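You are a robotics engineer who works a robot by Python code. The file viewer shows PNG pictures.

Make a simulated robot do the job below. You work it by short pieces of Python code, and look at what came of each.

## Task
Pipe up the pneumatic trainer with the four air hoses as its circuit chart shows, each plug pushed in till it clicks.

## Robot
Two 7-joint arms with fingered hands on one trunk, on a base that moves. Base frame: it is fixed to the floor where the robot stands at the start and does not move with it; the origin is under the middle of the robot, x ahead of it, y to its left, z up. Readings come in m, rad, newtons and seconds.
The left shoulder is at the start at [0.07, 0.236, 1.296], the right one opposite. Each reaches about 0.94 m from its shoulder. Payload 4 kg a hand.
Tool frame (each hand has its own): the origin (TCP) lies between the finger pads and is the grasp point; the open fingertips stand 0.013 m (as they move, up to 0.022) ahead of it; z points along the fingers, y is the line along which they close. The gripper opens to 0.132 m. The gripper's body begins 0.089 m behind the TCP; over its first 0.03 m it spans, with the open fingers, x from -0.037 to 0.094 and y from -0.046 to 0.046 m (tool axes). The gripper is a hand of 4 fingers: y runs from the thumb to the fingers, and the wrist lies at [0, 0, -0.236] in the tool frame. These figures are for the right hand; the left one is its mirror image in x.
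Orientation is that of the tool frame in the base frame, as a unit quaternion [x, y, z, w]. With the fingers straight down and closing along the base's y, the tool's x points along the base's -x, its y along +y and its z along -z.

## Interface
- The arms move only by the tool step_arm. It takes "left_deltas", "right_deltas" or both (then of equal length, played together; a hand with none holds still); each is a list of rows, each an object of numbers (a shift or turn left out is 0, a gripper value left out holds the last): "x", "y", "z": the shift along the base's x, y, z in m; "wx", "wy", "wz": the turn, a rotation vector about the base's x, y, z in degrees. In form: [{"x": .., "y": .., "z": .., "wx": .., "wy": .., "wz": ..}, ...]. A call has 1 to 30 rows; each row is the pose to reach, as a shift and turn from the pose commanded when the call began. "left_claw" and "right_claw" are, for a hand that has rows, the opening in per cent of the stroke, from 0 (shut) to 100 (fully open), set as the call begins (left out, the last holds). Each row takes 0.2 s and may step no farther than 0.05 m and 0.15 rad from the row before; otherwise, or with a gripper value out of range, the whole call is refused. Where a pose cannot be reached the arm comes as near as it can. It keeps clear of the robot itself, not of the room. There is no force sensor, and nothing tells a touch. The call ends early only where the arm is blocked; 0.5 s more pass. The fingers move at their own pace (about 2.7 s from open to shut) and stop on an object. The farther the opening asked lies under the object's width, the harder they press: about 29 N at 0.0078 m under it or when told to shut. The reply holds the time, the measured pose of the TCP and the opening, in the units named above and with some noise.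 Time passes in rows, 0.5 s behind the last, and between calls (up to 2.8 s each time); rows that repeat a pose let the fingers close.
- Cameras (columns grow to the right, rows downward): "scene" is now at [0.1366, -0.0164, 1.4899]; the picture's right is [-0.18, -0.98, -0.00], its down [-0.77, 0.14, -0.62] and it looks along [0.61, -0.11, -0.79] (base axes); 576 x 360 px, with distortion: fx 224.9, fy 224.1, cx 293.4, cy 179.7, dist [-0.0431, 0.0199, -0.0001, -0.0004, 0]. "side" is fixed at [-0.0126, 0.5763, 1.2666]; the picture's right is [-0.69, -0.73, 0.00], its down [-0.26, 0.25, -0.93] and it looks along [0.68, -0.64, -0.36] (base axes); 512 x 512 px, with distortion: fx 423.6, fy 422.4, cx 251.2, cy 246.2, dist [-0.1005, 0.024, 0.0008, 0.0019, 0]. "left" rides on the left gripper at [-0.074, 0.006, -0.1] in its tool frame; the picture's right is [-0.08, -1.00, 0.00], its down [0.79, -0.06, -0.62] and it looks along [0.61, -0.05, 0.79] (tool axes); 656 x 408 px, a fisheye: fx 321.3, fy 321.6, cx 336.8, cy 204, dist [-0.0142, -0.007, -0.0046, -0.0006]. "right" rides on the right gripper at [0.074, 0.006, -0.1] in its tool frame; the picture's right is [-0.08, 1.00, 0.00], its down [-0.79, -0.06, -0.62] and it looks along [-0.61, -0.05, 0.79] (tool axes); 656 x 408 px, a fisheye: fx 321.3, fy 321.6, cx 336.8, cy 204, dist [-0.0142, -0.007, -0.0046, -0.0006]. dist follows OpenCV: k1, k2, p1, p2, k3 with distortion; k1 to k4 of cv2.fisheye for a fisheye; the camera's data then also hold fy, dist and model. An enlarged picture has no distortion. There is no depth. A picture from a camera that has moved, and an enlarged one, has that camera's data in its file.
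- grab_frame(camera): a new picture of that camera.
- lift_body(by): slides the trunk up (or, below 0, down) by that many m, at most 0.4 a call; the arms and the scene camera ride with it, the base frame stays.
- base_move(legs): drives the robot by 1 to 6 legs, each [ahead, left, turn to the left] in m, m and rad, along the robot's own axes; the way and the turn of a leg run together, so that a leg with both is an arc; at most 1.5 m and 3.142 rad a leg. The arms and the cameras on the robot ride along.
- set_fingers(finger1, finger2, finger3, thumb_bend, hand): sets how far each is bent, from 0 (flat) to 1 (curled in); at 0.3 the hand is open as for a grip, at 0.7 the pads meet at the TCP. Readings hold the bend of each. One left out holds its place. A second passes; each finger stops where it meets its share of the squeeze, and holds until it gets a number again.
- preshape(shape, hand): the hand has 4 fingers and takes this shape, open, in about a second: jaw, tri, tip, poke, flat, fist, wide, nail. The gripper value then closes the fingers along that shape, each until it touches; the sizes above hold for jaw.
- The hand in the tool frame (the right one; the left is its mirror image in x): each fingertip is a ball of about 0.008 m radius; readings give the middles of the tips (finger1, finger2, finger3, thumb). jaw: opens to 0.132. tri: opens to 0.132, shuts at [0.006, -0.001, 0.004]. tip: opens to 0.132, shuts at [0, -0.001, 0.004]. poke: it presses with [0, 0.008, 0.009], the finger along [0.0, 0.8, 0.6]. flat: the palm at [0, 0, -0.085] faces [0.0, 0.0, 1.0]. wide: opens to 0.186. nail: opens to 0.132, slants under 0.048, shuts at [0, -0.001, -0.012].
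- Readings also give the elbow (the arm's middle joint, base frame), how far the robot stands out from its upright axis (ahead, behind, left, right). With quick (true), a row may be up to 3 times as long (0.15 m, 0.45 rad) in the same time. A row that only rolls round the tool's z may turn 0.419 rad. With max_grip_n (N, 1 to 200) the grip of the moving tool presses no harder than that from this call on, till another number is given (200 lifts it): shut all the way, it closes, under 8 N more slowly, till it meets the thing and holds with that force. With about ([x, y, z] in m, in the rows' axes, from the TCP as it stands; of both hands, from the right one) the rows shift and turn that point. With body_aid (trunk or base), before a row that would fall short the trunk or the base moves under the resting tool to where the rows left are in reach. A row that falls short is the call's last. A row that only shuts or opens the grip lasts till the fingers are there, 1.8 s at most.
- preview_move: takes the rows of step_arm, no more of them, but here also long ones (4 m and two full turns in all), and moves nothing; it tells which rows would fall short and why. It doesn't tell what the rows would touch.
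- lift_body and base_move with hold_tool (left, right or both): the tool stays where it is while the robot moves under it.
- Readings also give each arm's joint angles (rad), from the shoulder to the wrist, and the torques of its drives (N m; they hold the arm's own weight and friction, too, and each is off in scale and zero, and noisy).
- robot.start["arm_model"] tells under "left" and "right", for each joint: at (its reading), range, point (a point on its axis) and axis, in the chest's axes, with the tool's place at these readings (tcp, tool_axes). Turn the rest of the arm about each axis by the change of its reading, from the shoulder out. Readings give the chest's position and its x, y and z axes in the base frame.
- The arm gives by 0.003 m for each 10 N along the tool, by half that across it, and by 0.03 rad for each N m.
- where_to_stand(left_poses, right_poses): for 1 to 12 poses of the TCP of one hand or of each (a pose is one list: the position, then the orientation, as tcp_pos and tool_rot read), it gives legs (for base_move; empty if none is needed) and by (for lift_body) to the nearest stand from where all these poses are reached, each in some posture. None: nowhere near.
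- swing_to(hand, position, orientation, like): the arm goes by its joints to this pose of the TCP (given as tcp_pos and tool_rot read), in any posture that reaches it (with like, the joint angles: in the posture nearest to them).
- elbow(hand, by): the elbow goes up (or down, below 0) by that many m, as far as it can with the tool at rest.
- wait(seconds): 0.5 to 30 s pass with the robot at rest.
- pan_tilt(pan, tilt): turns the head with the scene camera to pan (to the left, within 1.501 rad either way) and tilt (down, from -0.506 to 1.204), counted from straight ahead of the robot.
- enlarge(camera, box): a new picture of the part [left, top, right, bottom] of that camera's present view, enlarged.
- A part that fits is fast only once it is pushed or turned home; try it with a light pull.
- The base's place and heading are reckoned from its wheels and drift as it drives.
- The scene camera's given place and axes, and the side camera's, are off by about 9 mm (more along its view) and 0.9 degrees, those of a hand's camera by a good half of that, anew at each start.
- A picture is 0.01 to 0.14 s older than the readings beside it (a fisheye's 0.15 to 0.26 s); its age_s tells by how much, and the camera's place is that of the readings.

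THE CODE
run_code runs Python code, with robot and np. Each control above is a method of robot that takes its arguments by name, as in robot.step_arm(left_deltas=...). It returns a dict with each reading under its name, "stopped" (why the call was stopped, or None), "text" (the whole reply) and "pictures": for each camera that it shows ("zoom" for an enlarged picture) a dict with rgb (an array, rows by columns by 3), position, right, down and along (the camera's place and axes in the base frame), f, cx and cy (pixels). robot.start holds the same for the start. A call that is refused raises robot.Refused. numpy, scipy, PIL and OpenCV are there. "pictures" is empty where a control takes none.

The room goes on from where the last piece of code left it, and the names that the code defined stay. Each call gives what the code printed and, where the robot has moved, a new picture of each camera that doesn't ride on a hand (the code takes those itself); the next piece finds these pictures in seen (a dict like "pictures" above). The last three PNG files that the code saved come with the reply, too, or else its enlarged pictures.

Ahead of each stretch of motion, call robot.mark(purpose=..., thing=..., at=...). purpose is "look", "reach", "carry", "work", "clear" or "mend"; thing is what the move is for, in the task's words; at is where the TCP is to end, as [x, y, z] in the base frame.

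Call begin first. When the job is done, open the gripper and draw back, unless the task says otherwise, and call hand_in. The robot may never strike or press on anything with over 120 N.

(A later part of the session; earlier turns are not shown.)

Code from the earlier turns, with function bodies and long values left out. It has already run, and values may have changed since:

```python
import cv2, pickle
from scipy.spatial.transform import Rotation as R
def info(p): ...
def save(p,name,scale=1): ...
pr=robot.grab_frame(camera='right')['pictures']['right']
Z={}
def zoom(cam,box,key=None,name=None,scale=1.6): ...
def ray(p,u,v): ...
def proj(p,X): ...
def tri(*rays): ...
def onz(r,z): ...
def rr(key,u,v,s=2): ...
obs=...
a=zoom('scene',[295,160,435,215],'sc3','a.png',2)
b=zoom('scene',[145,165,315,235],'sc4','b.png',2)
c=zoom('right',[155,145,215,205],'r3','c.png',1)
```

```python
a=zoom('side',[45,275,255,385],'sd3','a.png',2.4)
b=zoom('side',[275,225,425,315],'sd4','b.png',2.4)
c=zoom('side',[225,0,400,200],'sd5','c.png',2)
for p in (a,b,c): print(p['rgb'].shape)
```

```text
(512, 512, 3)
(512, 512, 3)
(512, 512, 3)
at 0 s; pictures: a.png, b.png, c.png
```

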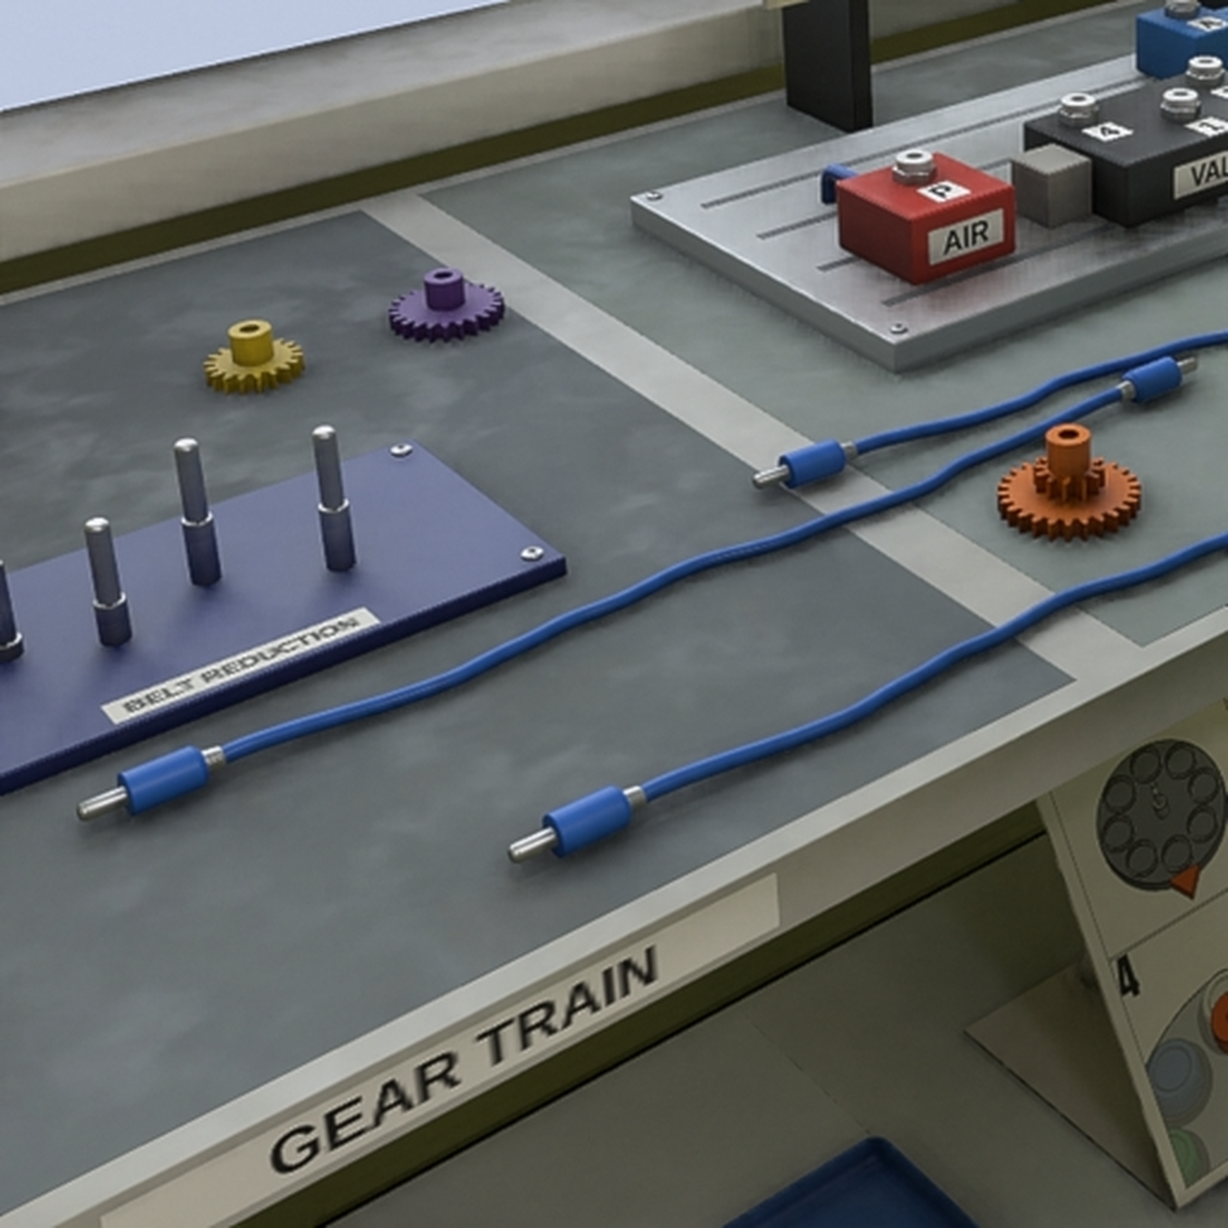

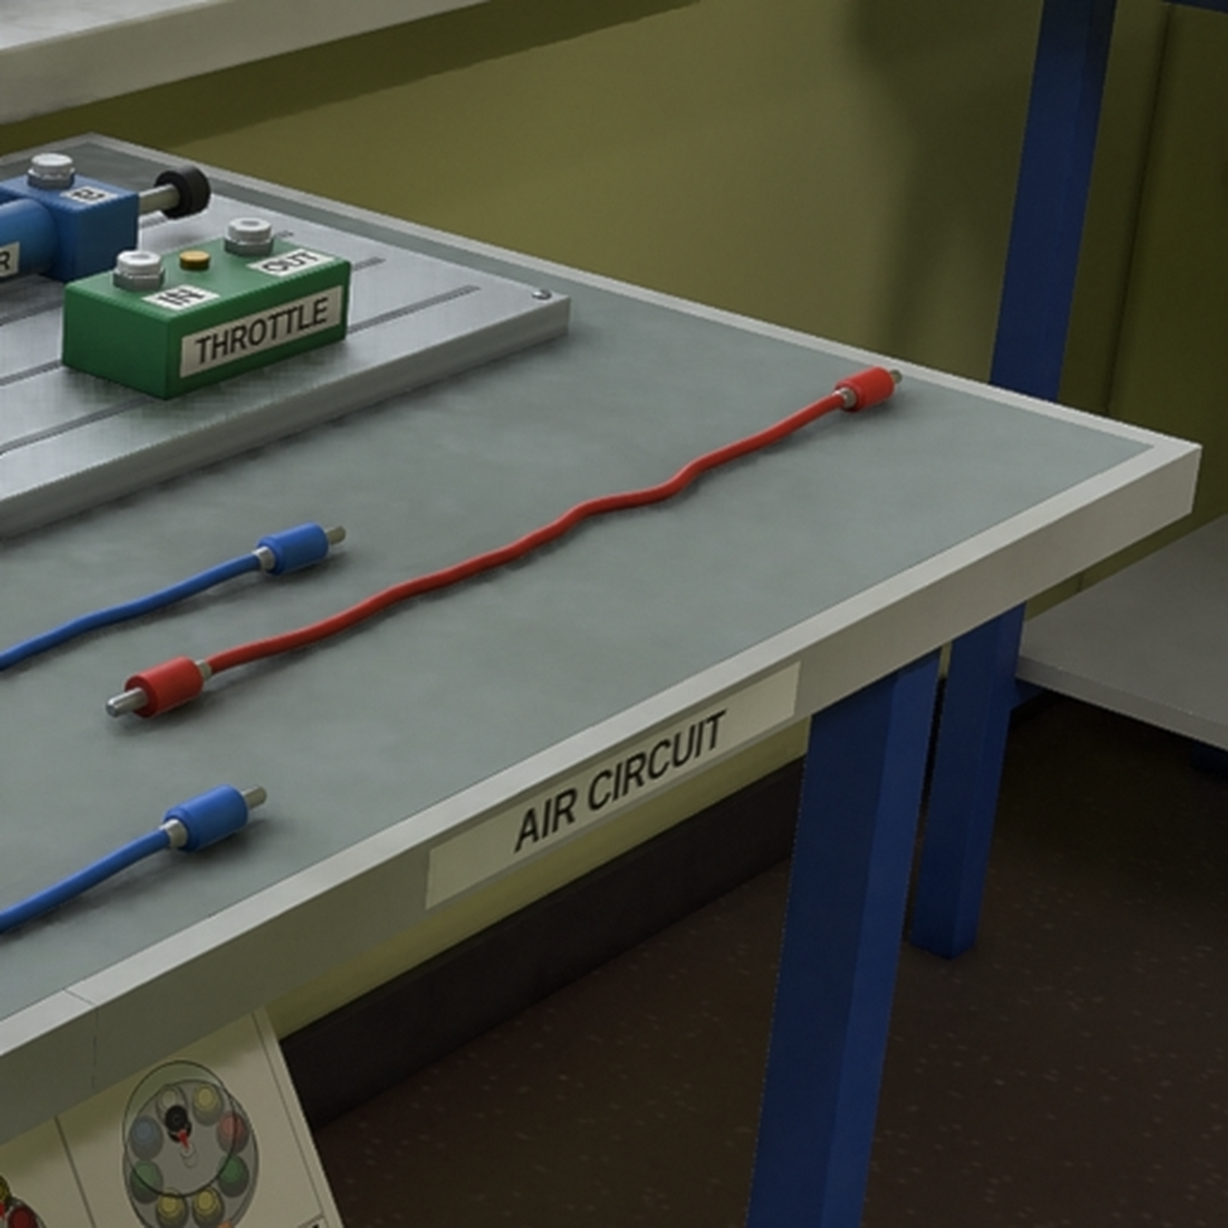

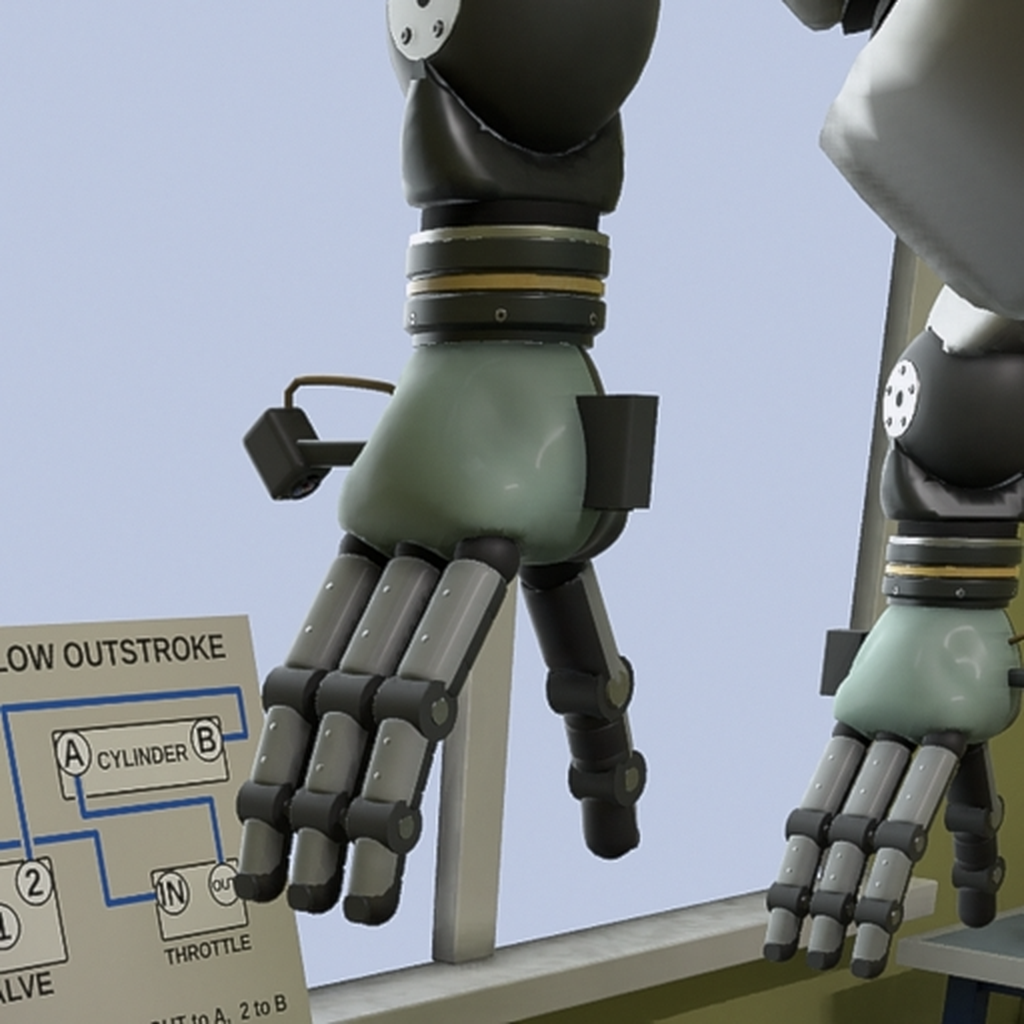

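```python
from scipy.optimize import least_squares
S0=robot.start['pictures']
Z['sc0']=S0['scene'];Z['sd0']=S0['side'];Z['r0']=pr
def rs_(key,u,v,s): return ray(Z[key],(u+.5)/s-.5,(v+.5)/s-.5)
O={k:[(x[0],x[1],x[2],2) for x in v] for k,v in obs.items()}
O.update({
'redL_tip':[('sc3',110,345,2),('sd4',108,708,2.4)],
'redL_fer':[('sc3',205,330,2),('sd4',212,667,2.4)],
'redR_tip':[('sc3',1043,209,2),('sd4',901,375,2.4),('r3',158,401,1)],
'redR_fer':[('sc3',960,220,2),('sd4',840,401,2.4),('r3',400,388,1)],
'b1R_tip':[('sc3',431,225,2),('sd4',345,533,2.4),('r0',551,294,1.5)],
'b1R_fer':[('sc3',343,232,2),('sd4',257,561,2.4)],
'b1L_tip':[('sc4',576,226,2),('sd3',755,482,2.4)],
'b1L_fer':[('sc4',652,220,2),('sd3',857,446,2.4)],
'b2R_tip':[('sc4',928,230,2),('sd3',1197,363,2.4)],
'b2R_fer':[('sc4',852,239,2),('sd3',1119,393,2.4)],
'b2L_tip':[('sc4',75,351,2),('sd3',79,812,2.4)],
'b2L_fer':[('sc4',159,339,2),('sd3',223,754,2.4)],
'b3R_tip':[('sc4',1120,367,2),('sd4',266,795,2.4)],
'b3R_fer':[('sc4',1040,378,2),('sd4',166,836,2.4)],
'b3L_tip':[('sc4',217,500,2),('sd3',510,855,2.4)],
'b3L_fer':[('sc4',305,487,2),('sd3',645,793,2.4)],
'gear':[('sc4',732,302,2),('sd3',1068,434,2.4)],
'tabFR':[('sc0',1110,480,2.5),('sd4',1201,446,2.4),('r0',190,178,1.5)],
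'brdFR':[('sd4',569,297,2.4),('r0',319,372,1.5)],
'brdBL':[('sc1',22,190,2),('sd3',632,196,2.4)],
'chartTL':[('sc0',656,85,2.5),('sd0',155,122,1)],
'chartBL':[('sc0',679,281,2.5),('sd0',174,225,1)],
'chartBR':[('sc0',904,259,2.5),('sd2',330,79,2)],
})
cams={'sc':0,'sd':1,'r':2}
def camid(k): return 0 if k.startswith('sc') else 1 if k.startswith('sd') else 2
names=list(O)
RY={n:[(camid(o[0]),)+rs_(*o)+(0.0007 if o[3]>=2 and not o[0].endswith('0') else 0.003,) for o in O[n]] for n in names}
X0=np.array([tri(*[(r[1],r[2]) for r in RY[n]])[0] for n in names])
sig=[(0.006,0.009),(0.006,0.009),(0.003,0.005)]
def res(x):
    C=x[:18].reshape(3,6);X=x[18:].reshape(-1,3);out=[]
    for i in range(3): out+=list(C[i,:3]/sig[i][0])+list(C[i,3:]/sig[i][1])
    Rm=[R.from_rotvec(C[i,3:]) for i in range(3)]
    for j,n in enumerate(names):
        for c,o,d,s in RY[n]:
            v=X[j]-o-C[c,:3];v/=np.linalg.norm(v)
            out+=list(np.cross(v,Rm[c].apply(d))/s)
    zs=[X[names.index(n),2] for n in names if n.endswith('_tip') or n.endswith('_fer')]
    out+=list((np.array(zs)-np.mean(zs))/0.001)
    return np.array(out)
sol=least_squares(res,np.r_[np.zeros(18),X0.ravel()])
print(sol.cost,sol.x[:18].reshape(3,6))
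W=dict(zip(names,sol.x[18:].reshape(-1,3)))
for n in names: print(n,W[n])
for h in ['red','b1','b2','b3']:
    print(h,np.linalg.norm(W[h+'L_fer']-W[h+'R_fer']),[ (W[h+s+'_tip']-W[h+s+'_fer']) for s in 'LR'])
C0=sol.x[:18].reshape(3,6)
def fix(r,c): return r[0]+C0[c,:3],R.from_rotvec(C0[c,3:]).apply(r[1])
zt=W['tabFR'][2]
print('tabFL',onz(fix(rs_('sc0',215,621,2.5),0),zt))
print('legs',onz(fix(rs_('sc0',480,700,2.5),0),0),onz(fix(rs_('sc0',925,622,2.5),0),0))
```

```text
11.581966750673073 [[ 0.0001 -0.0007 -0.0019  0.0075  0.005  -0.0025]
 [-0.0008  0.0007 -0.0023 -0.012   0.0047 -0.0014]
 [ 0.0002 -0.      0.0011  0.0007 -0.001   0.0008]]
P [ 0.8284 -0.0385  0.8584]
4 [ 0.8363 -0.1458  0.8584]
1 [ 0.8077 -0.1887  0.8585]
2 [ 0.8355 -0.2318  0.8584]
A [ 0.9266 -0.2997  0.8586]
B [ 0.9254 -0.4603  0.8586]
IN [ 0.8106 -0.3861  0.8581]
OUT [ 0.8095 -0.4522  0.8585]
redL_tip [ 0.6195 -0.1591  0.8049]
redL_fer [ 0.6181 -0.2049  0.8058]
redR_tip [ 0.6142 -0.6264  0.8052]
redR_fer [ 0.6154 -0.5831  0.8049]
b1R_tip [ 0.661  -0.3293  0.805 ]
b1R_fer [ 0.6645 -0.2857  0.805 ]
b1L_tip [0.7012 0.1361 0.8048]
b1L_fer [0.696  0.0921 0.8062]
b2R_tip [ 0.6608 -0.0625  0.8049]
b2R_fer [ 0.6624 -0.0189  0.8049]
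b2L_tip [0.6651 0.4041 0.8051]
b2L_fer [0.6643 0.36   0.8054]
b3R_tip [ 0.5496 -0.1498  0.8049]
b3R_fer [ 0.5508 -0.1064  0.8054]
b3L_tip [0.5582 0.3167 0.8044]
b3L_fer [0.5562 0.2723 0.8056]
gear [0.6146 0.0493 0.8283]
tabFR [ 0.5033 -0.6581  0.7986]
brdFR [ 0.7456 -0.5866  0.8137]
brdBL [0.9697 0.0302 0.8137]
chartTL [ 1.0665 -0.0702  1.1756]
chartBL [ 0.9935 -0.0708  0.8847]
chartBR [ 0.9921 -0.4928  0.8825]
red 0.37827327612289346 [array([ 0.0015,  0.0458, -0.0008]), array([-0.0012, -0.0433,  0.0003])]
b1 0.3791276377630463 [array([ 0.0052,  0.044 , -0.0014]), array([-0.0036, -0.0435, -0.    ])]
b2 0.3789525992835771 [array([ 0.0007,  0.0441, -0.0003]), array([-0.0016, -0.0436,  0.    ])]
b3 0.37870666295453664 [array([ 0.002 ,  0.0444, -0.0012]), array([-0.0012, -0.0434, -0.0005])]
tabFL [0.5138 0.5972 0.7986]
legs [0.6066 0.5585 0.    ] [ 0.5936 -0.6184  0.    ]
at 0 s; pictures: none, as the robot has not moved
```

```python
AM=robot.start['arm_model']
def rot(ax,a):
    x,y,z=ax;K=np.array([[0,-z,y],[z,0,-x],[-y,x,0]]);return np.eye(3)+np.sin(a)*K+(1-np.cos(a))*K@K
def fk(h,q):
    m=AM[h];Rm=np.eye(3);t=np.zeros(3);P=[];A=[]
    for i in range(7):
        a=np.array(m['axis'][i]);a/=np.linalg.norm(a);p=np.array(m['point'][i])
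        P.append(Rm@p+t);A.append(Rm@a)
        Ri=rot(a,q[i]-m['at'][i]);t=t+Rm@(p-Ri@p);Rm=Rm@Ri
    return Rm@np.array(m['tcp'])+t,Rm@np.array(m['tool_axes']).T,np.array(P),np.array(A)
def ik(h,p,Rt,q0,chest,it=60,center=0.0):
    lo,hi=np.array(AM[h]['range']).T;q=np.array(q0,float);p=np.array(p)-chest
    for k in range(it):
        t,Rm,P,A=fk(h,q)
        e=np.r_[p-t,0.3*R.from_matrix(Rt@Rm.T).as_rotvec()]
        J=np.vstack([np.cross(A,t-P).T,0.3*A.T])
        Ji=J.T@np.linalg.inv(J@J.T+1e-4*np.eye(6))
        dq=Ji@e
        if center and k<it-8:
            g=-((q-(lo+hi)/2)/((hi-lo)/2))**5
            dq+=center*(np.eye(7)-Ji@J)@g
        elif np.linalg.norm(e)<1e-4: break
        n=np.abs(dq).max()
        if n>0.3: dq*=0.3/n
        q=np.clip(q+dq,lo,hi)
    return q,np.linalg.norm(e),np.minimum(q-lo,hi-q).min(),P[3]+chest
def toolR(h,a,up,al):
    # a: plug axis (to the tip); up: unit normal to a, pointing from the plug to the wrist side; al: angle plug axis to tool z
    a=np.array(a,float);a/=np.linalg.norm(a);up=np.array(up,float);up-=a*(up@a);up/=np.linalg.norm(up)
    al=np.radians(al)
    z=np.cos(al)*a-np.sin(al)*up; xc=np.sin(al)*a+np.cos(al)*up
    x=xc if h=='right' else -xc
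    return np.stack([x,np.cross(z,x),z],1)
def insR(h,yaw,al): # yaw: direction of the wrist side, 0 = toward the robot, + = from the left
    y=np.radians(yaw);return toolR(h,[0,0,-1],[-np.cos(y),np.sin(y),0],al)
rng=np.random.default_rng(0)
def best(h,p,Rt,chest,n=6):
    lo,hi=np.array(AM[h]['range']).T;out=[]
    for i in range(n):
        q0=np.array(AM[h]['at']) if i==0 else rng.uniform(lo,hi)*0.7+0.15*(lo+hi)
        q,e,m,el=ik(h,p,Rt,q0,chest,center=0.15)
        if e<1e-3: out.append((m,q,el))
    return sorted(out,key=lambda x:-x[0])
chest=np.array([0.19,-0.08,1.2945])
for h in ['left','right']:
    for n,a in [('b1L',1),('b1R',-1),('b2R',-1),('b3R',-1),('redL',1),('redR',-1)]:
        p=(W[n+'_tip']*.42+W[n+'_fer']*.58)
        o=best(h,p,toolR(h,[0,a,0],[0,0,1],42),chest)
        print(h,n,*( (round(o[0][0],2),o[0][1].round(2),o[0][2].round(2)) if o else ['none']))
    for n in ['P','4','2','A','B','OUT']:
      for yaw in (-45,0,45):
        o=best(h,W[n]+[0,0,.013],insR(h,yaw,42),chest)
        print(h,n,yaw,*( (round(o[0][0],2),o[0][1].round(2),o[0][2].round(2)) if o else ['none']))
```

```text
left b1L none
left b1R none
left b2R 0.44 [ 0.57  0.66 -0.91  1.56 -1.03  0.01  2.  ] [0.43 0.35 1.06]
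left b3R 0.62 [ 0.63  0.7  -1.32  1.9  -0.67 -0.19  2.24] [0.43 0.36 1.07]
left redL none
left redR none
left P -45 0.24 [ 0.78 -0.   -0.96  1.2  -0.67 -1.76  0.67] [0.51 0.13 1.06]
left P 0 0.58 [ 1.05  0.4  -1.43  1.6  -0.89 -1.09  0.69] [0.55 0.26 1.13]
left P 45 0.89 [ 1.11  0.64 -1.51  1.6  -0.57 -0.35 -0.17] [0.52 0.34 1.17]
left 4 -45 0.11 [ 0.9  -0.29 -1.14  0.8  -0.24 -1.65  0.42] [0.52 0.03 1.1 ]
left 4 0 0.52 [ 0.78  0.12 -1.16  1.41 -0.36 -1.31 -0.06] [0.51 0.17 1.06]
left 4 45 0.78 [ 1.1   0.38 -1.48  1.44 -0.61 -0.45 -0.13] [0.56 0.25 1.15]
left 2 -45 none
left 2 0 0.29 [ 0.88 -0.11 -1.26  1.14 -0.38 -1.27  0.06] [0.53 0.09 1.09]
left 2 45 0.55 [ 1.11  0.15 -1.49  1.26 -0.61 -0.5  -0.11] [0.57 0.18 1.14]
left A -45 none
left A 0 none
left A 45 0.01 [ 1.01 -0.39 -0.55  0.34 -0.38 -0.57 -1.29] [0.54 0.01 1.15]
left B -45 none
left B 0 none
left B 45 none
left OUT -45 none
left OUT 0 none
left OUT 45 none
right b1L 0.53 [ 0.79  0.13 -1.15  1.15 -0.87 -0.12  2.09] [ 0.51 -0.33  1.06]
right b1R none
right b2R none
right b3R none
right redL 0.69 [ 1.12  0.95 -1.87  1.77 -0.4   0.28  2.28] [ 0.46 -0.58  1.19]
right redR 0.19 [ 0.02  0.65 -0.17  1.69 -0.83 -1.82 -2.17] [ 0.29 -0.52  1.02]
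right P -45 0.85 [ 1.08  0.45 -1.46  1.51 -0.61 -0.46 -0.15] [ 0.55 -0.44  1.15]
right P 0 0.58 [ 1.01  0.18 -1.38  1.43 -0.88 -1.17  0.64] [ 0.55 -0.35  1.12]
right P 45 0.19 [ 0.88 -0.22 -1.06  0.91 -0.61 -1.7   0.71] [ 0.52 -0.21  1.1 ]
right 4 -45 0.79 [ 0.95  0.67 -1.26  1.57 -0.68 -0.36 -0.31] [ 0.5  -0.51  1.14]
right 4 0 0.79 [ 0.7   0.43 -1.02  1.65 -0.57 -1.21  0.03] [ 0.48 -0.43  1.06]
right 4 45 0.27 [ 0.8   0.1  -1.23  1.28  0.38 -1.74 -0.16] [ 0.51 -0.32  1.06]
right 2 -45 0.89 [ 1.06  0.85 -1.43  1.6  -0.58 -0.17 -0.3 ] [ 0.48 -0.56  1.18]
right 2 0 0.77 [ 0.54  0.57 -0.8   1.74 -0.57 -1.13 -0.12] [ 0.43 -0.48  1.05]
right 2 45 0.3 [ 0.68  0.27 -0.9   1.46 -0.44 -1.71  0.38] [ 0.49 -0.38  1.04]
right A -45 0.71 [ 1.06  0.7  -1.22  1.1  -0.75  0.05 -0.58] [ 0.51 -0.52  1.16]
right A 0 0.82 [ 0.54  0.42 -0.49  1.42 -0.5  -0.99 -0.56] [ 0.45 -0.44  1.03]
right A 45 0.55 [ 0.84  0.28 -0.89  1.14 -0.4  -1.45  0.24] [ 0.52 -0.39  1.08]
right B -45 0.73 [ 1.21  0.78 -1.5   0.77 -0.71  0.48 -0.69] [ 0.51 -0.54  1.2 ]
right B 0 0.91 [ 1.    0.91 -1.27  1.33 -0.55 -0.43  0.05] [ 0.46 -0.57  1.18]
right B 45 0.65 [ 0.59  0.25 -0.43  1.17  0.66 -1.23 -1.12] [ 0.47 -0.39  1.03]
right OUT -45 0.94 [ 1.11  1.18 -1.53  1.44 -0.53  0.26 -0.5 ] [ 0.4  -0.62  1.22]
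right OUT 0 0.74 [ 0.29  0.99 -0.5   1.78 -0.64 -0.69 -0.13] [ 0.34 -0.6   1.11]
right OUT 45 0.42 [ 0.51  0.66 -0.56  1.63 -1.05 -1.44  0.71] [ 0.42 -0.51  1.06]
at 0 s; pictures: none, as the robot has not moved
```

```python
import time
t=time.time()
def pc(n): return (W[n+'_tip']*.42+W[n+'_fer']*.58)
for chest in [np.array([0.19,-0.15,1.2945]),np.array([0.19,-0.15,1.40])]:
  print(chest)
  for h,n,a in [('right','b1R',-1),('right','b2R',-1),('right','b3R',-1),('right','redR',-1),('left','b1L',1),('left','redL',1),('left','b3L',1),('left','b1R',-1),('right','b1L',1)]:
    for al in (45,):
        o=best(h,pc(n),toolR(h,[0,a,0],[0,0,1],al),chest,n=25)
        print(h,n,al,len(o),*( (round(o[0][0],2),o[0][1].round(2),o[0][2].round(2)) if o else ['none']))
print(time.time()-t)
```

```text
[ 0.19   -0.15    1.2945]
right b1R 45 0 none
right b2R 45 0 none
right b3R 45 0 none
right redR 45 14 0.09 [ 0.02  0.56 -0.24  1.78 -0.66 -1.92 -2.28] [ 0.29 -0.56  1.  ]
left b1L 45 0 none
left redL 45 0 none
left b3L 45 17 0.08 [-0.01  0.86 -0.65  1.97  0.15 -1.92 -2.62] [0.28 0.34 1.05]
left b1R 45 5 0.54 [ 0.71  0.24 -1.11  1.37 -0.93 -0.25  2.14] [0.49 0.14 1.04]
right b1L 45 14 0.31 [ 0.82 -0.1  -1.13  0.92 -0.87 -0.21  2.04] [ 0.52 -0.32  1.07]
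[ 0.19 -0.15  1.4 ]
right b1R 45 4 0.11 [ 0.48  0.06 -0.98  1.04 -0.32 -1.89 -2.04] [ 0.43 -0.38  1.1 ]
right b2R 45 0 none
right b3R 45 9 0.03 [ 0.43 -0.3  -1.25  0.82  0.03 -1.97 -2.05] [ 0.4  -0.25  1.11]
right redR 45 15 0.35 [ 0.19  0.63 -0.6   1.43 -0.73 -1.66 -1.93] [ 0.34 -0.57  1.12]
left b1L 45 9 0.21 [ 0.49  0.23 -0.89  1.1  -0.37 -1.8  -2.12] [0.44 0.14 1.11]
left redL 45 0 none
left b3L 45 18 0.3 [ 0.03  0.73 -0.7   1.65 -0.21 -1.71 -2.25] [0.29 0.3  1.13]
left b1R 45 8 0.56 [ 0.72  0.15 -1.34  1.03 -0.69 -0.02  2.01] [0.49 0.11 1.14]
right b1L 45 2 0.07 [ 0.89 -0.33 -1.72  0.35 -0.52  0.36  2.23] [ 0.5  -0.24  1.2 ]
30.6085262298584
at 0 s; pictures: none, as the robot has not moved
```

```python
AL=43
def pickR(h,deg,al=AL): # deg: heading of the plug's tip in the base xy plane
    return toolR(h,[np.cos(np.radians(deg)),np.sin(np.radians(deg)),0],[0,0,1],al)
up=np.array([0,0,.015])
jobs=[('left','b1R',pc('b1R'),pickR('left',-94)),('left','b2R',pc('b2R'),pickR('left',-92)),('left','b3R',pc('b3R'),pickR('left',-92)),
('left','redRt',[0.66,-0.3,.805],pickR('left',-120)),('right','redL',pc('redL'),pickR('right',88)),
('right','t1',[.70,.06,.805],pickR('right',110)),('right','t3',[.66,.12,.805],pickR('right',120)),('right','t2',[.68,-.15,.805],pickR('right',110)),
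('left','2',W['2']+up,insR('left',45,AL)),('left','4',W['4']+up,insR('left',30,AL)),('left','1',W['1']+up,insR('left',15,AL)),('left','OUT',W['OUT']+up,insR('left',45,AL)),('left','A',W['A']+up,insR('left',50,AL)),
('right','B',W['B']+up,insR('right',-20,AL)),('right','A',W['A']+up,insR('right',0,AL)),('right','IN',W['IN']+up,insR('right',-10,AL)),('right','P',W['P']+up,insR('right',-20,AL)),('right','OUT',W['OUT']+up,insR('right',-40,AL))]
qs=np.array([0.8,0.4,-1.2,1.4,-0.7,-0.5,0.8])
for ch in [(0.2,-.15,1.29),(0.2,-.2,1.29),(0.2,-.25,1.29),(0.2,-.15,1.22),(0.2,-.2,1.22),(0.2,-.25,1.22),(0.22,-.2,1.22)]:
    s=''
    for h,n,p,Rt in jobs:
        q,e,m,el=ik(h,p,Rt,qs,np.array(ch),center=0.15)
        s+=f' {h[0]}{n}:'+(f'{m:.2f}' if e<1e-3 else 'X')
    print(ch,s)
```

```text
(0.2, -0.15, 1.29)  lb1R:0.45 lb2R:0.48 lb3R:0.53 lredRt:0.39 rredL:0.50 rt1:0.29 rt3:0.06 rt2:0.42 l2:0.76 l4:0.85 l1:0.75 lOUT:0.16 lA:0.40 rB:0.89 rA:0.82 rIN:0.62 rP:0.58 rOUT:0.85
(0.2, -0.2, 1.29)  lb1R:0.44 lb2R:0.48 lb3R:0.54 lredRt:0.40 rredL:0.49 rt1:0.12 rt3:X rt2:0.42 l2:0.82 l4:0.81 l1:0.76 lOUT:0.32 lA:0.54 rB:0.88 rA:0.80 rIN:0.62 rP:0.44 rOUT:0.79
(0.2, -0.25, 1.29)  lb1R:0.45 lb2R:0.47 lb3R:0.56 lredRt:0.41 rredL:0.48 rt1:X rt3:X rt2:0.41 l2:0.82 l4:0.78 l1:0.69 lOUT:0.47 lA:0.67 rB:0.88 rA:0.73 rIN:0.64 rP:0.29 rOUT:0.75
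(0.2, -0.15, 1.22)  lb1R:0.40 lb2R:0.45 lb3R:0.39 lredRt:0.40 rredL:0.46 rt1:0.38 rt3:0.17 rt2:0.42 l2:0.66 l4:0.62 l1:0.35 lOUT:0.18 lA:0.45 rB:0.74 rA:0.56 rIN:0.51 rP:0.49 rOUT:0.74
(0.2, -0.2, 1.22)  lb1R:0.41 lb2R:0.45 lb3R:0.38 lredRt:0.40 rredL:0.45 rt1:0.23 rt3:X rt2:0.41 l2:0.66 l4:0.65 l1:0.40 lOUT:0.33 lA:0.59 rB:0.73 rA:0.52 rIN:0.52 rP:0.43 rOUT:0.68
(0.2, -0.25, 1.22)  lb1R:0.42 lb2R:0.44 lb3R:0.40 lredRt:0.41 rredL:0.43 rt1:0.05 rt3:X rt2:0.40 l2:0.67 l4:0.67 l1:0.47 lOUT:0.48 lA:0.69 rB:0.71 rA:0.50 rIN:0.51 rP:0.29 rOUT:0.64
(0.22, -0.2, 1.22)  lb1R:0.41 lb2R:0.46 lb3R:0.33 lredRt:0.41 rredL:0.46 rt1:0.28 rt3:0.04 rt2:0.42 l2:0.66 l4:0.63 l1:0.36 lOUT:0.35 lA:0.63 rB:0.73 rA:0.47 rIN:0.45 rP:0.43 rOUT:0.61
at 0 s; pictures: none, as the robot has not moved
```

```python
robot.mark(purpose='reach',thing='first blue hose plug',at=[0.663,-0.311,0.806])
r=robot.base_move(legs=[[0.2,-0.15,0]])
print(r['text'])
g=robot.grab_frame(camera='right');print(g.keys());print(g['text'])
```

```text
time_s: 2.4
left_tcp_pos: [0.6016, -0.0952, 1.156]
left_tool_rot: [0.0, 1.0, 0.002, -0.002]
left_gripper_width: 0.1319
left_shape: jaw
left_bend: [0.3, 0.3, 0.3, 0.3]
left_fingertips: [[-0.0224, 0.0745, 0.005], [-0.0001, 0.0744, 0.0047], [0.023, 0.074, 0.0057], [0.0004, -0.076, 0.0042]]
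left_joint angles: [2.367, 0.365, -1.897, 2.096, -1.166, 0.625, -1.403]
left_joint torques: [14.33, 1.48, 6.4, -4.54, -0.08, -0.17, 0.07]
left_elbow: [0.5076, 0.1798, 1.5279]
right_tcp_pos: [0.662, -0.5073, 1.0664]
right_tool_rot: [0.0, 1.0, 0.001, -0.001]
right_gripper_width: 0.1317
right_shape: jaw
right_bend: [0.3, 0.3, 0.3, 0.3]
right_fingertips: [[0.0236, 0.0741, 0.0051], [0.0002, 0.0734, 0.0054], [-0.0234, 0.0745, 0.0054], [-0.001, -0.0746, 0.0046]]
right_joint angles: [-0.532, 2.34, 0.389, 2.037, -1.009, 0.443, 0.955]
right_joint torques: [14.44, 8.66, 6.76, -2.52, -0.13, -0.12, -0.16]
right_elbow: [0.4153, -0.6265, 1.4989]
trunk travel left (down, up): [-0.775, 0.165]
robot x, y, heading: [0.1958, -0.1488, 0.002]
stands out: [0.521, 0.288, 0.398, 0.564]
chest position: [0.1994, -0.1514, 1.2957]
chest axes: [[1.0, -0.0006, -0.0037], [0.0006, 1.0, 0.0016], [0.0037, -0.0016, 1.0]]
head pan, tilt: [-0.18, 0.901]
dict_keys(['stopped', 'text', 'taken', 'pictures'])
taken
at 2 s; pictures: scene, side
```

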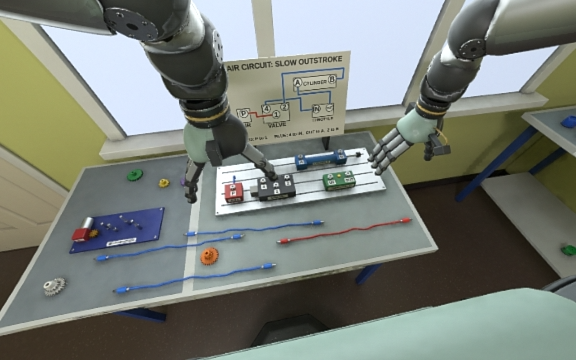

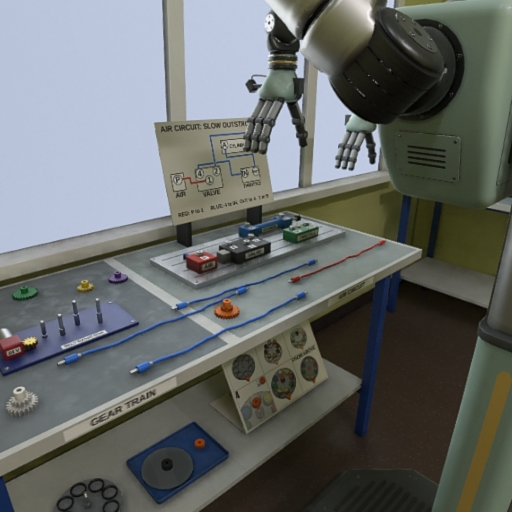

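```python
LAST=r
pr2=g['pictures']['right'];pl2=robot.grab_frame(camera='left')['pictures']['left']
Z['r0b']=pr2;Z['l0b']=pl2
save(pr2,'r.png',1.5);save(pl2,'l.png',1.5)
a=zoom('scene',[222,140,362,215],'sc5','a.png',2)
print(info(a))
```

```text
{'position': array([ 0.3327, -0.1666,  1.4898]), 'right': array([-0.1799, -0.9837, -0.0009]), 'down': array([-0.7735,  0.142 , -0.6177]), 'along': array([ 0.6077, -0.1104, -0.7864]), 'f': 920.9, 'cx': 293.5, 'cy': 188.1, 'age_s': 0.022}
at 2 s; pictures: r.png, l.png, a.png
```

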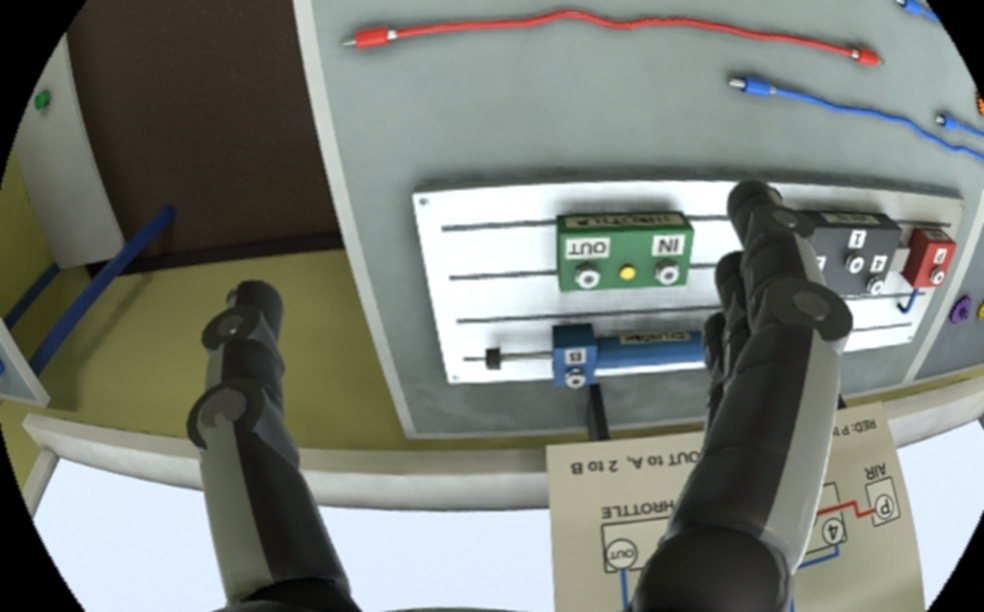

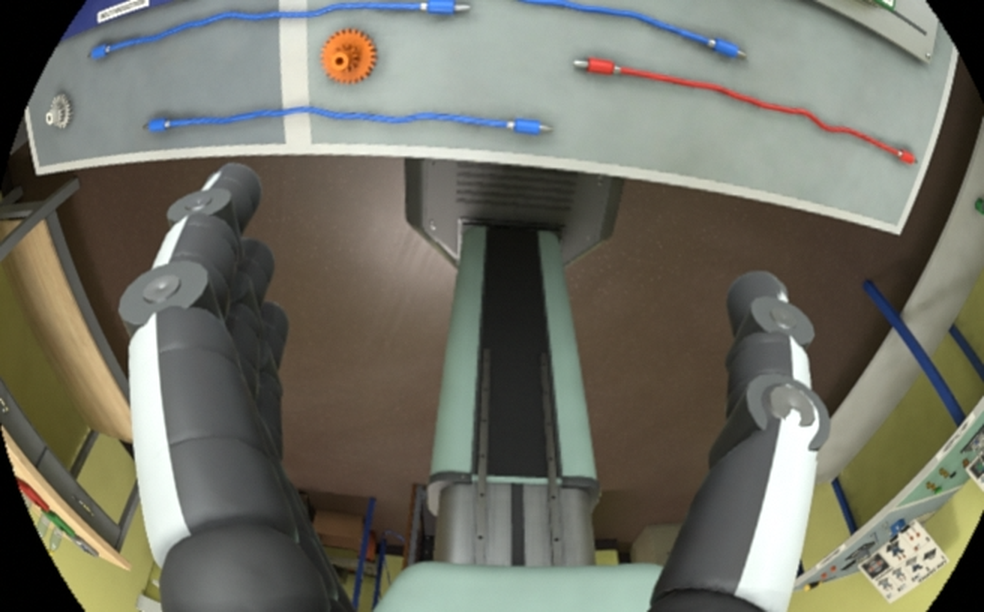

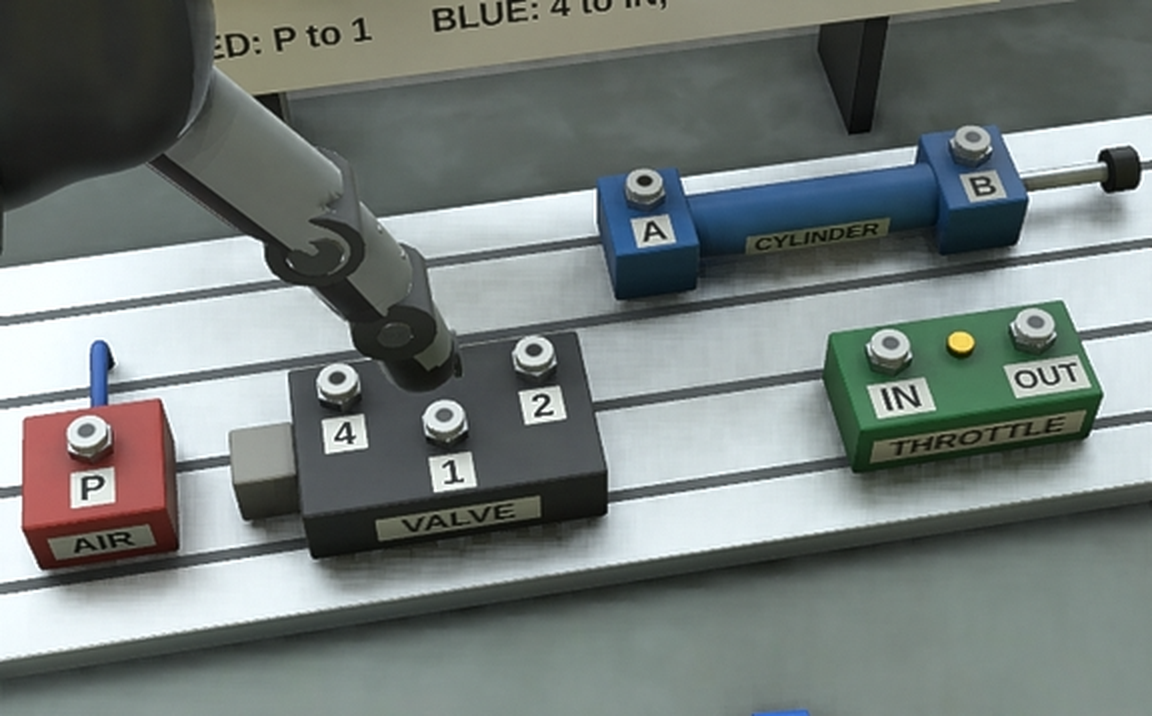

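```python
from PIL import ImageDraw
SZ={'scene':(576,360),'side':(512,512),'left':(656,408),'right':(656,408)}
def grab(cam): return robot.grab_frame(camera=cam)['pictures'][cam]
for i in range(4):
    p=grab('left');print(p['position'],p['along'],p['right'])
def zat(cam,X,half,key,full=None):
    p=full or grab(cam);u,v=proj(p,X);w,h=SZ[cam]
    u=min(max(u,half),w-half);v=min(max(v,half),h-half)
    z=zoom(cam,[round(u-half),round(v-half),round(u+half),round(v+half)],key);z['cam']=cam
    return z
def tile(z,X,rad,size=300,label=''):
    # crop of +-rad px about the prediction; returns image and mapping
    u,v=proj(z,X);s=size/(2*rad)
    M=np.array([[s,0,size/2-s*u],[0,s,size/2-s*v]])
    im=cv2.warpAffine(z['rgb'],M,(size,size),flags=cv2.INTER_CUBIC)
    c=size//2
    for d in (-1,1):
        cv2.line(im,(c+d*6,c),(c+d*14,c),(0,255,0),1);cv2.line(im,(c,c+d*6),(c,c+d*14),(0,255,0),1)
    cv2.putText(im,label,(3,14),0,0.5,(255,255,0),1)
    return im,(u,v,s)
def montage(ims,name,cols=4):
    while len(ims)%cols: ims=ims+[np.zeros_like(ims[0])]
    save(np.vstack([np.hstack(ims[i:i+cols]) for i in range(0,len(ims),cols)]),name)
T={};ims=[]
for cam,ns in [('right',['OUT','IN','B','1','4','P','redR_tip','b1R_tip']),('left',['b3L_tip','b3R_tip','b2R_tip','b2L_tip','redL_tip','b1R_tip','redR_tip','gear'])]:
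    f=grab(cam)
    for n in ns:
        k=cam[0]+'b_'+n
        z=zat(cam,W[n],34,k,f);im,m=tile(z,W[n],100,label=k);T[k]=m;ims.append(im)
print(z['rgb'].shape,z['f'])
montage(ims,'m.png')
```

```text
[ 0.6763 -0.0897  1.2557] [-0.6178 -0.0439 -0.7851] [ 0.0763 -0.9971 -0.0042]
[ 0.6763 -0.0897  1.2557] [-0.6178 -0.0439 -0.7851] [ 0.0763 -0.9971 -0.0042]
[ 0.6763 -0.0897  1.2557] [-0.6178 -0.0439 -0.7851] [ 0.0763 -0.9971 -0.0042]
[ 0.6763 -0.0897  1.2557] [-0.6178 -0.0439 -0.7851] [ 0.0763 -0.9971 -0.0042]
(656, 656, 3) 1861.0
at 2 s; pictures: m.png
```

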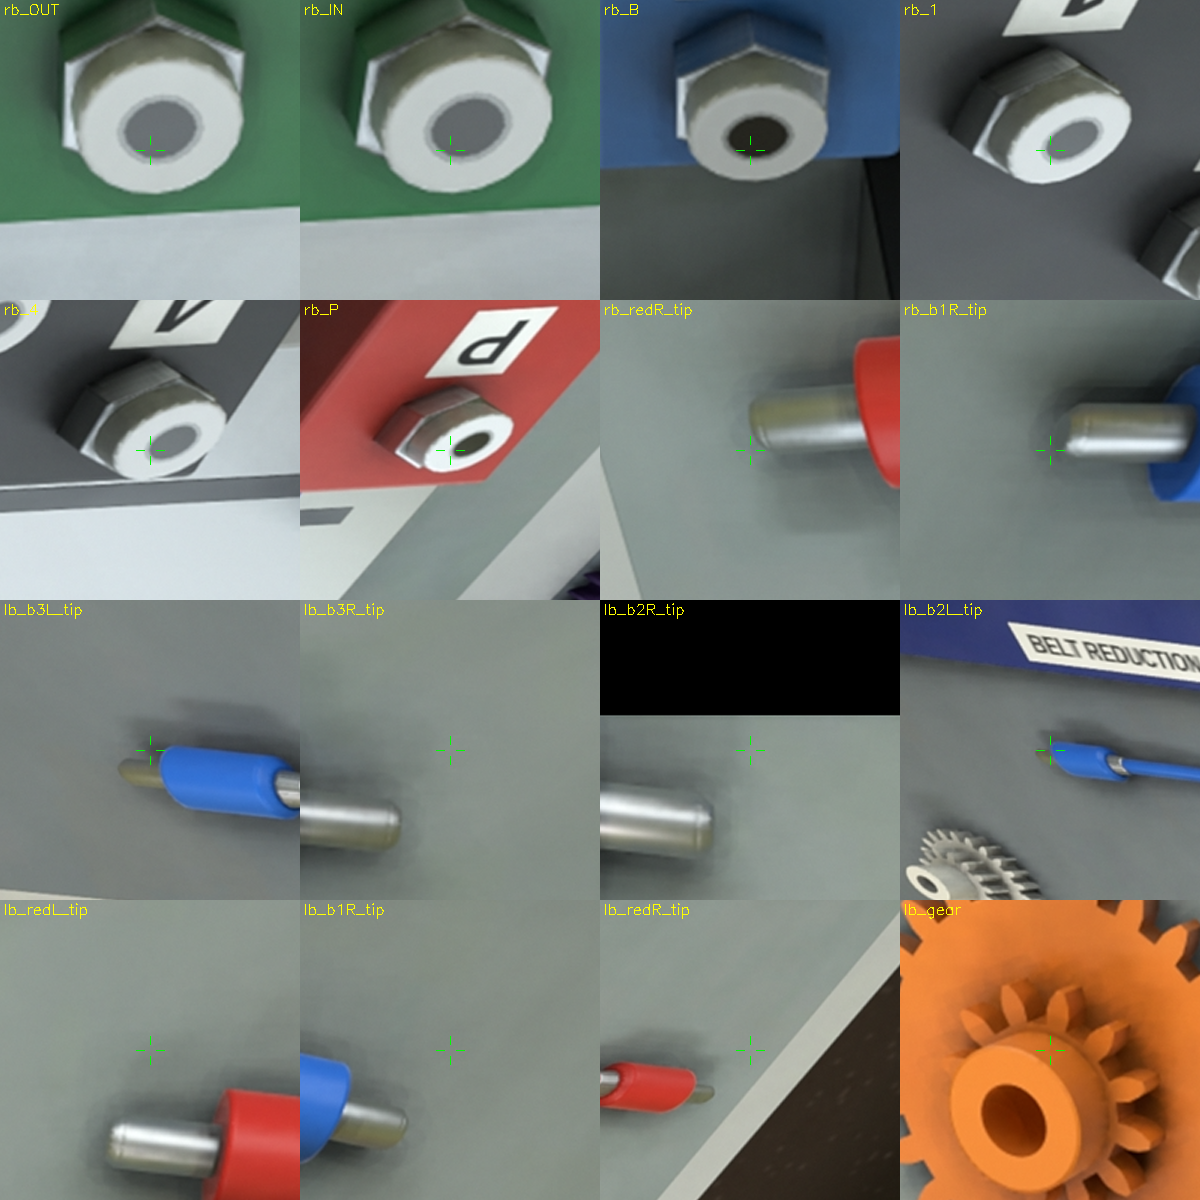

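```python
def camR(p):
    M=np.stack([p['right'],p['down'],p['along']],1);U,_,V=np.linalg.svd(M);return U@V
DB=[]
def add(cam,shot,p,u,v,name,sig=0.0006):
    o,d=ray(p,u,v);Rc=camR(p);DB.append(dict(cam=cam,shot=shot,o=o,Rc=Rc,dc=Rc.T@d,name=name,sig=sig))
def addk(cam,shot,key,u,v,s,name,sig=0.0006): add(cam,shot,Z[key],(u+.5)/s-.5,(v+.5)/s-.5,name,sig)
def addt(cam,shot,key,mx,my,name,sig=0.0006,size=300):
    u,v,s=T[key];add(cam,shot,Z[key],u+((mx%size)-size/2)/s,v+((my%size)-size/2)/s,name,sig)
cn=['scene','side','right']
for n,os_ in O.items():
    for k,u,v,s in os_:
        c=cn[camid(k)];addk(c,c+'0',k,u,v,s,n,0.003 if k.endswith('0') else (0.0005 if n in obs else 0.001))
for n,(u,v) in {'P':(90,431),'4':(338,378),'1':(444,414),'2':(535,350),'A':(646,181),'B':(972,137),'IN':(890,343),'OUT':(1035,322)}.items(): addk('scene','scene1','sc5',u,v,2,n,0.0005)
for n,(u,v) in {'OUT':(160,128),'IN':(467,127),'B':(758,135),'1':(1073,139),'4':(173,441),'P':(473,444),'redR_tip':(752,423),'b1R_tip':(1066,434)}.items(): addt('right','right1','rb_'+n,u,v,n,0.0004 if n in obs else 0.001)
for n,(u,v) in {'b3L_tip':(119,771),'b3R_tip':(400,826),'b2R_tip':(712,826),'b2L_tip':(1037,754),'redL_tip':(110,1146),'b1R_tip':(406,1128),'redR_tip':(713,1095),'gear':(1014,1120)}.items(): addt('left','left1','lb_'+n,u,v,n,0.001)
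CAMS=['scene','side','right','left']
CS={'scene':(0.006,0.009),'side':(0.007,0.009),'right':(0.003,0.005),'left':(0.003,0.005)}
CAL={c:np.zeros(6) for c in CAMS};SH={}
def bundle(verbose=True):
    global CAL,SH
    nm=sorted({d['name'] for d in DB});shots=sorted({d['shot'] for d in DB})
    ci=np.array([CAMS.index(d['cam']) for d in DB]);si=np.array([shots.index(d['shot']) for d in DB]);ni=np.array([nm.index(d['name']) for d in DB])
    o=np.array([d['o'] for d in DB]);Rc=np.array([d['Rc'] for d in DB]);dc=np.array([d['dc'] for d in DB]);sg=np.array([d['sig'] for d in DB])
    old=np.array([d['shot'] in('scene0','right0') for d in DB])
    cs=np.array([[CS[c][0]]*3+[CS[c][1]]*3 for c in CAMS])
    ss=np.array([0.0004]*3+[0.0015]*3)
    flat=[i for i,n in enumerate(nm) if n.endswith('_tip') or n.endswith('_fer')]
    ports=[i for i,n in enumerate(nm) if n in obs]
    ns=len(shots)
    def f(x):
        C=x[:24].reshape(4,6);D=x[24:27];S=x[27:27+6*ns].reshape(ns,6);X=x[27+6*ns:].reshape(-1,3)
        e=C[ci]+S[si]
        oo=o+np.einsum('nij,nj->ni',Rc,e[:,:3]);dd=np.einsum('nij,nj->ni',Rc,R.from_rotvec(e[:,3:]).apply(dc))
        Rz=rot([0,0,1],D[2]);oo[old]=oo[old]@Rz.T+[D[0],D[1],0];dd[old]=dd[old]@Rz.T
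        v=X[ni]-oo;v/=np.linalg.norm(v,axis=1)[:,None]
        return np.r_[(np.cross(v,dd)/sg[:,None]).ravel(),(C/cs).ravel(),D/[.003,.003,.004],(S/ss).ravel(),(X[flat,2]-X[flat,2].mean())/0.0008,(X[ports,2]-X[ports,2].mean())/0.0003]
    x0=np.r_[np.array([CAL[c] for c in CAMS]).ravel(),np.zeros(3),np.array([SH.get(s,np.zeros(6)) for s in shots]).ravel(),np.array([W[n] for n in nm]).ravel()]
    s=least_squares(f,x0,x_scale=1e-3,method='lm');x=s.x
    CAL=dict(zip(CAMS,x[:24].reshape(4,6)));SH=dict(zip(shots,x[27:27+6*ns].reshape(ns,6)))
    W.update(dict(zip(nm,x[27+6*ns:].reshape(-1,3))))
    if verbose:
        cov=np.linalg.inv(s.jac.T@s.jac);sd=np.sqrt(np.diag(cov))
        print('cost',round(s.cost,1),'n',len(DB),'drift',x[24:27])
        for i,c in enumerate(CAMS): print(c,CAL[c]*1e3,(sd[6*i:6*i+6]*1e3).round(1))
        for n in obs: i=nm.index(n);print(n,W[n],(sd[27+6*ns+3*i:][:3]*1e3).round(1))
        rr_=np.linalg.norm(s.fun[:3*len(DB)].reshape(-1,3),axis=1)
        print([(DB[i]['shot'],DB[i]['name'],round(rr_[i],1)) for i in np.argsort(-rr_)[:5]])
def cor(p,cam,shot=None):
    e=CAL[cam]+(SH.get(shot,0) if shot else 0);Rc=camR(p);q=dict(p);q['position']=p['position']+Rc@e[:3]
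    M=Rc@R.from_rotvec(e[3:]).as_matrix();q['right'],q['down'],q['along']=M.T;return q
bundle()
for n in W:
    if n not in obs: print(n,W[n])
```

```text
cost 24.4 n 96 drift [-0.001   0.0016 -0.0012]
scene [ 1.0557  1.3684 -0.6674 -5.8135 -3.3461  7.293 ] [2.8 2.8 2.7 3.2 3.1 2.7]
side [ 0.2856  2.2874 -1.6017  5.4152  7.5266 -8.6338] [3.8 3.3 5.1 2.6 3.2 2.7]
right [ 2.1367 -0.1179 -3.2021 -0.3768 -4.2439  0.1233] [2.5 2.2 2.2 2.6 2.4 2.6]
left [ 2.6126 -3.2237  0.0811  3.4726  6.2907 -5.2619] [2.1 2.2 2.2 4.2 2.6 2.7]
P [ 0.8239 -0.0388  0.8611] [2.8 2.4 2.9]
4 [ 0.8317 -0.1456  0.8611] [2.8 2.2 2.9]
1 [ 0.8033 -0.1883  0.8611] [2.6 2.2 2.9]
2 [ 0.8308 -0.2316  0.861 ] [2.7 2.2 2.9]
A [ 0.9215 -0.2997  0.8611] [3.1 2.3 2.9]
B [ 0.9201 -0.4597  0.8611] [3.1 2.6 2.9]
IN [ 0.8052 -0.3852  0.861 ] [2.7 2.3 2.9]
OUT [ 0.8044 -0.4512  0.8611] [2.7 2.5 2.9]
[('scene1', 'P', np.float64(1.4)), ('scene1', '1', np.float64(1.3)), ('side0', 'redL_tip', np.float64(1.3)), ('right0', '1', np.float64(1.2)), ('right0', 'b1R_tip', np.float64(1.1))]
redL_tip [ 0.6148 -0.1587  0.8078]
redL_fer [ 0.6144 -0.2043  0.8078]
redR_tip [ 0.6094 -0.6251  0.8075]
redR_fer [ 0.6101 -0.581   0.8075]
b1R_tip [ 0.6572 -0.3282  0.8075]
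b1R_fer [ 0.6602 -0.285   0.8075]
b1L_tip [0.6978 0.136  0.8075]
b1L_fer [0.6931 0.092  0.8081]
b2R_tip [ 0.6579 -0.0622  0.8072]
b2R_fer [ 0.6587 -0.0186  0.8075]
b2L_tip [0.6629 0.4035 0.8074]
b2L_fer [0.6618 0.3596 0.8078]
b3R_tip [ 0.5466 -0.149   0.807 ]
b3R_fer [ 0.5473 -0.1058  0.8077]
b3L_tip [0.5553 0.3167 0.8074]
b3L_fer [0.5537 0.2722 0.8079]
gear [0.6103 0.0497 0.8316]
tabFR [ 0.4983 -0.6564  0.8007]
brdFR [ 0.7403 -0.5854  0.8162]
brdBL [0.9652 0.0296 0.8166]
chartTL [ 1.0613 -0.0709  1.1778]
chartBL [ 0.9886 -0.0712  0.8875]
chartBR [ 0.9859 -0.4922  0.8851]
at 2 s; pictures: none, as the robot has not moved
```

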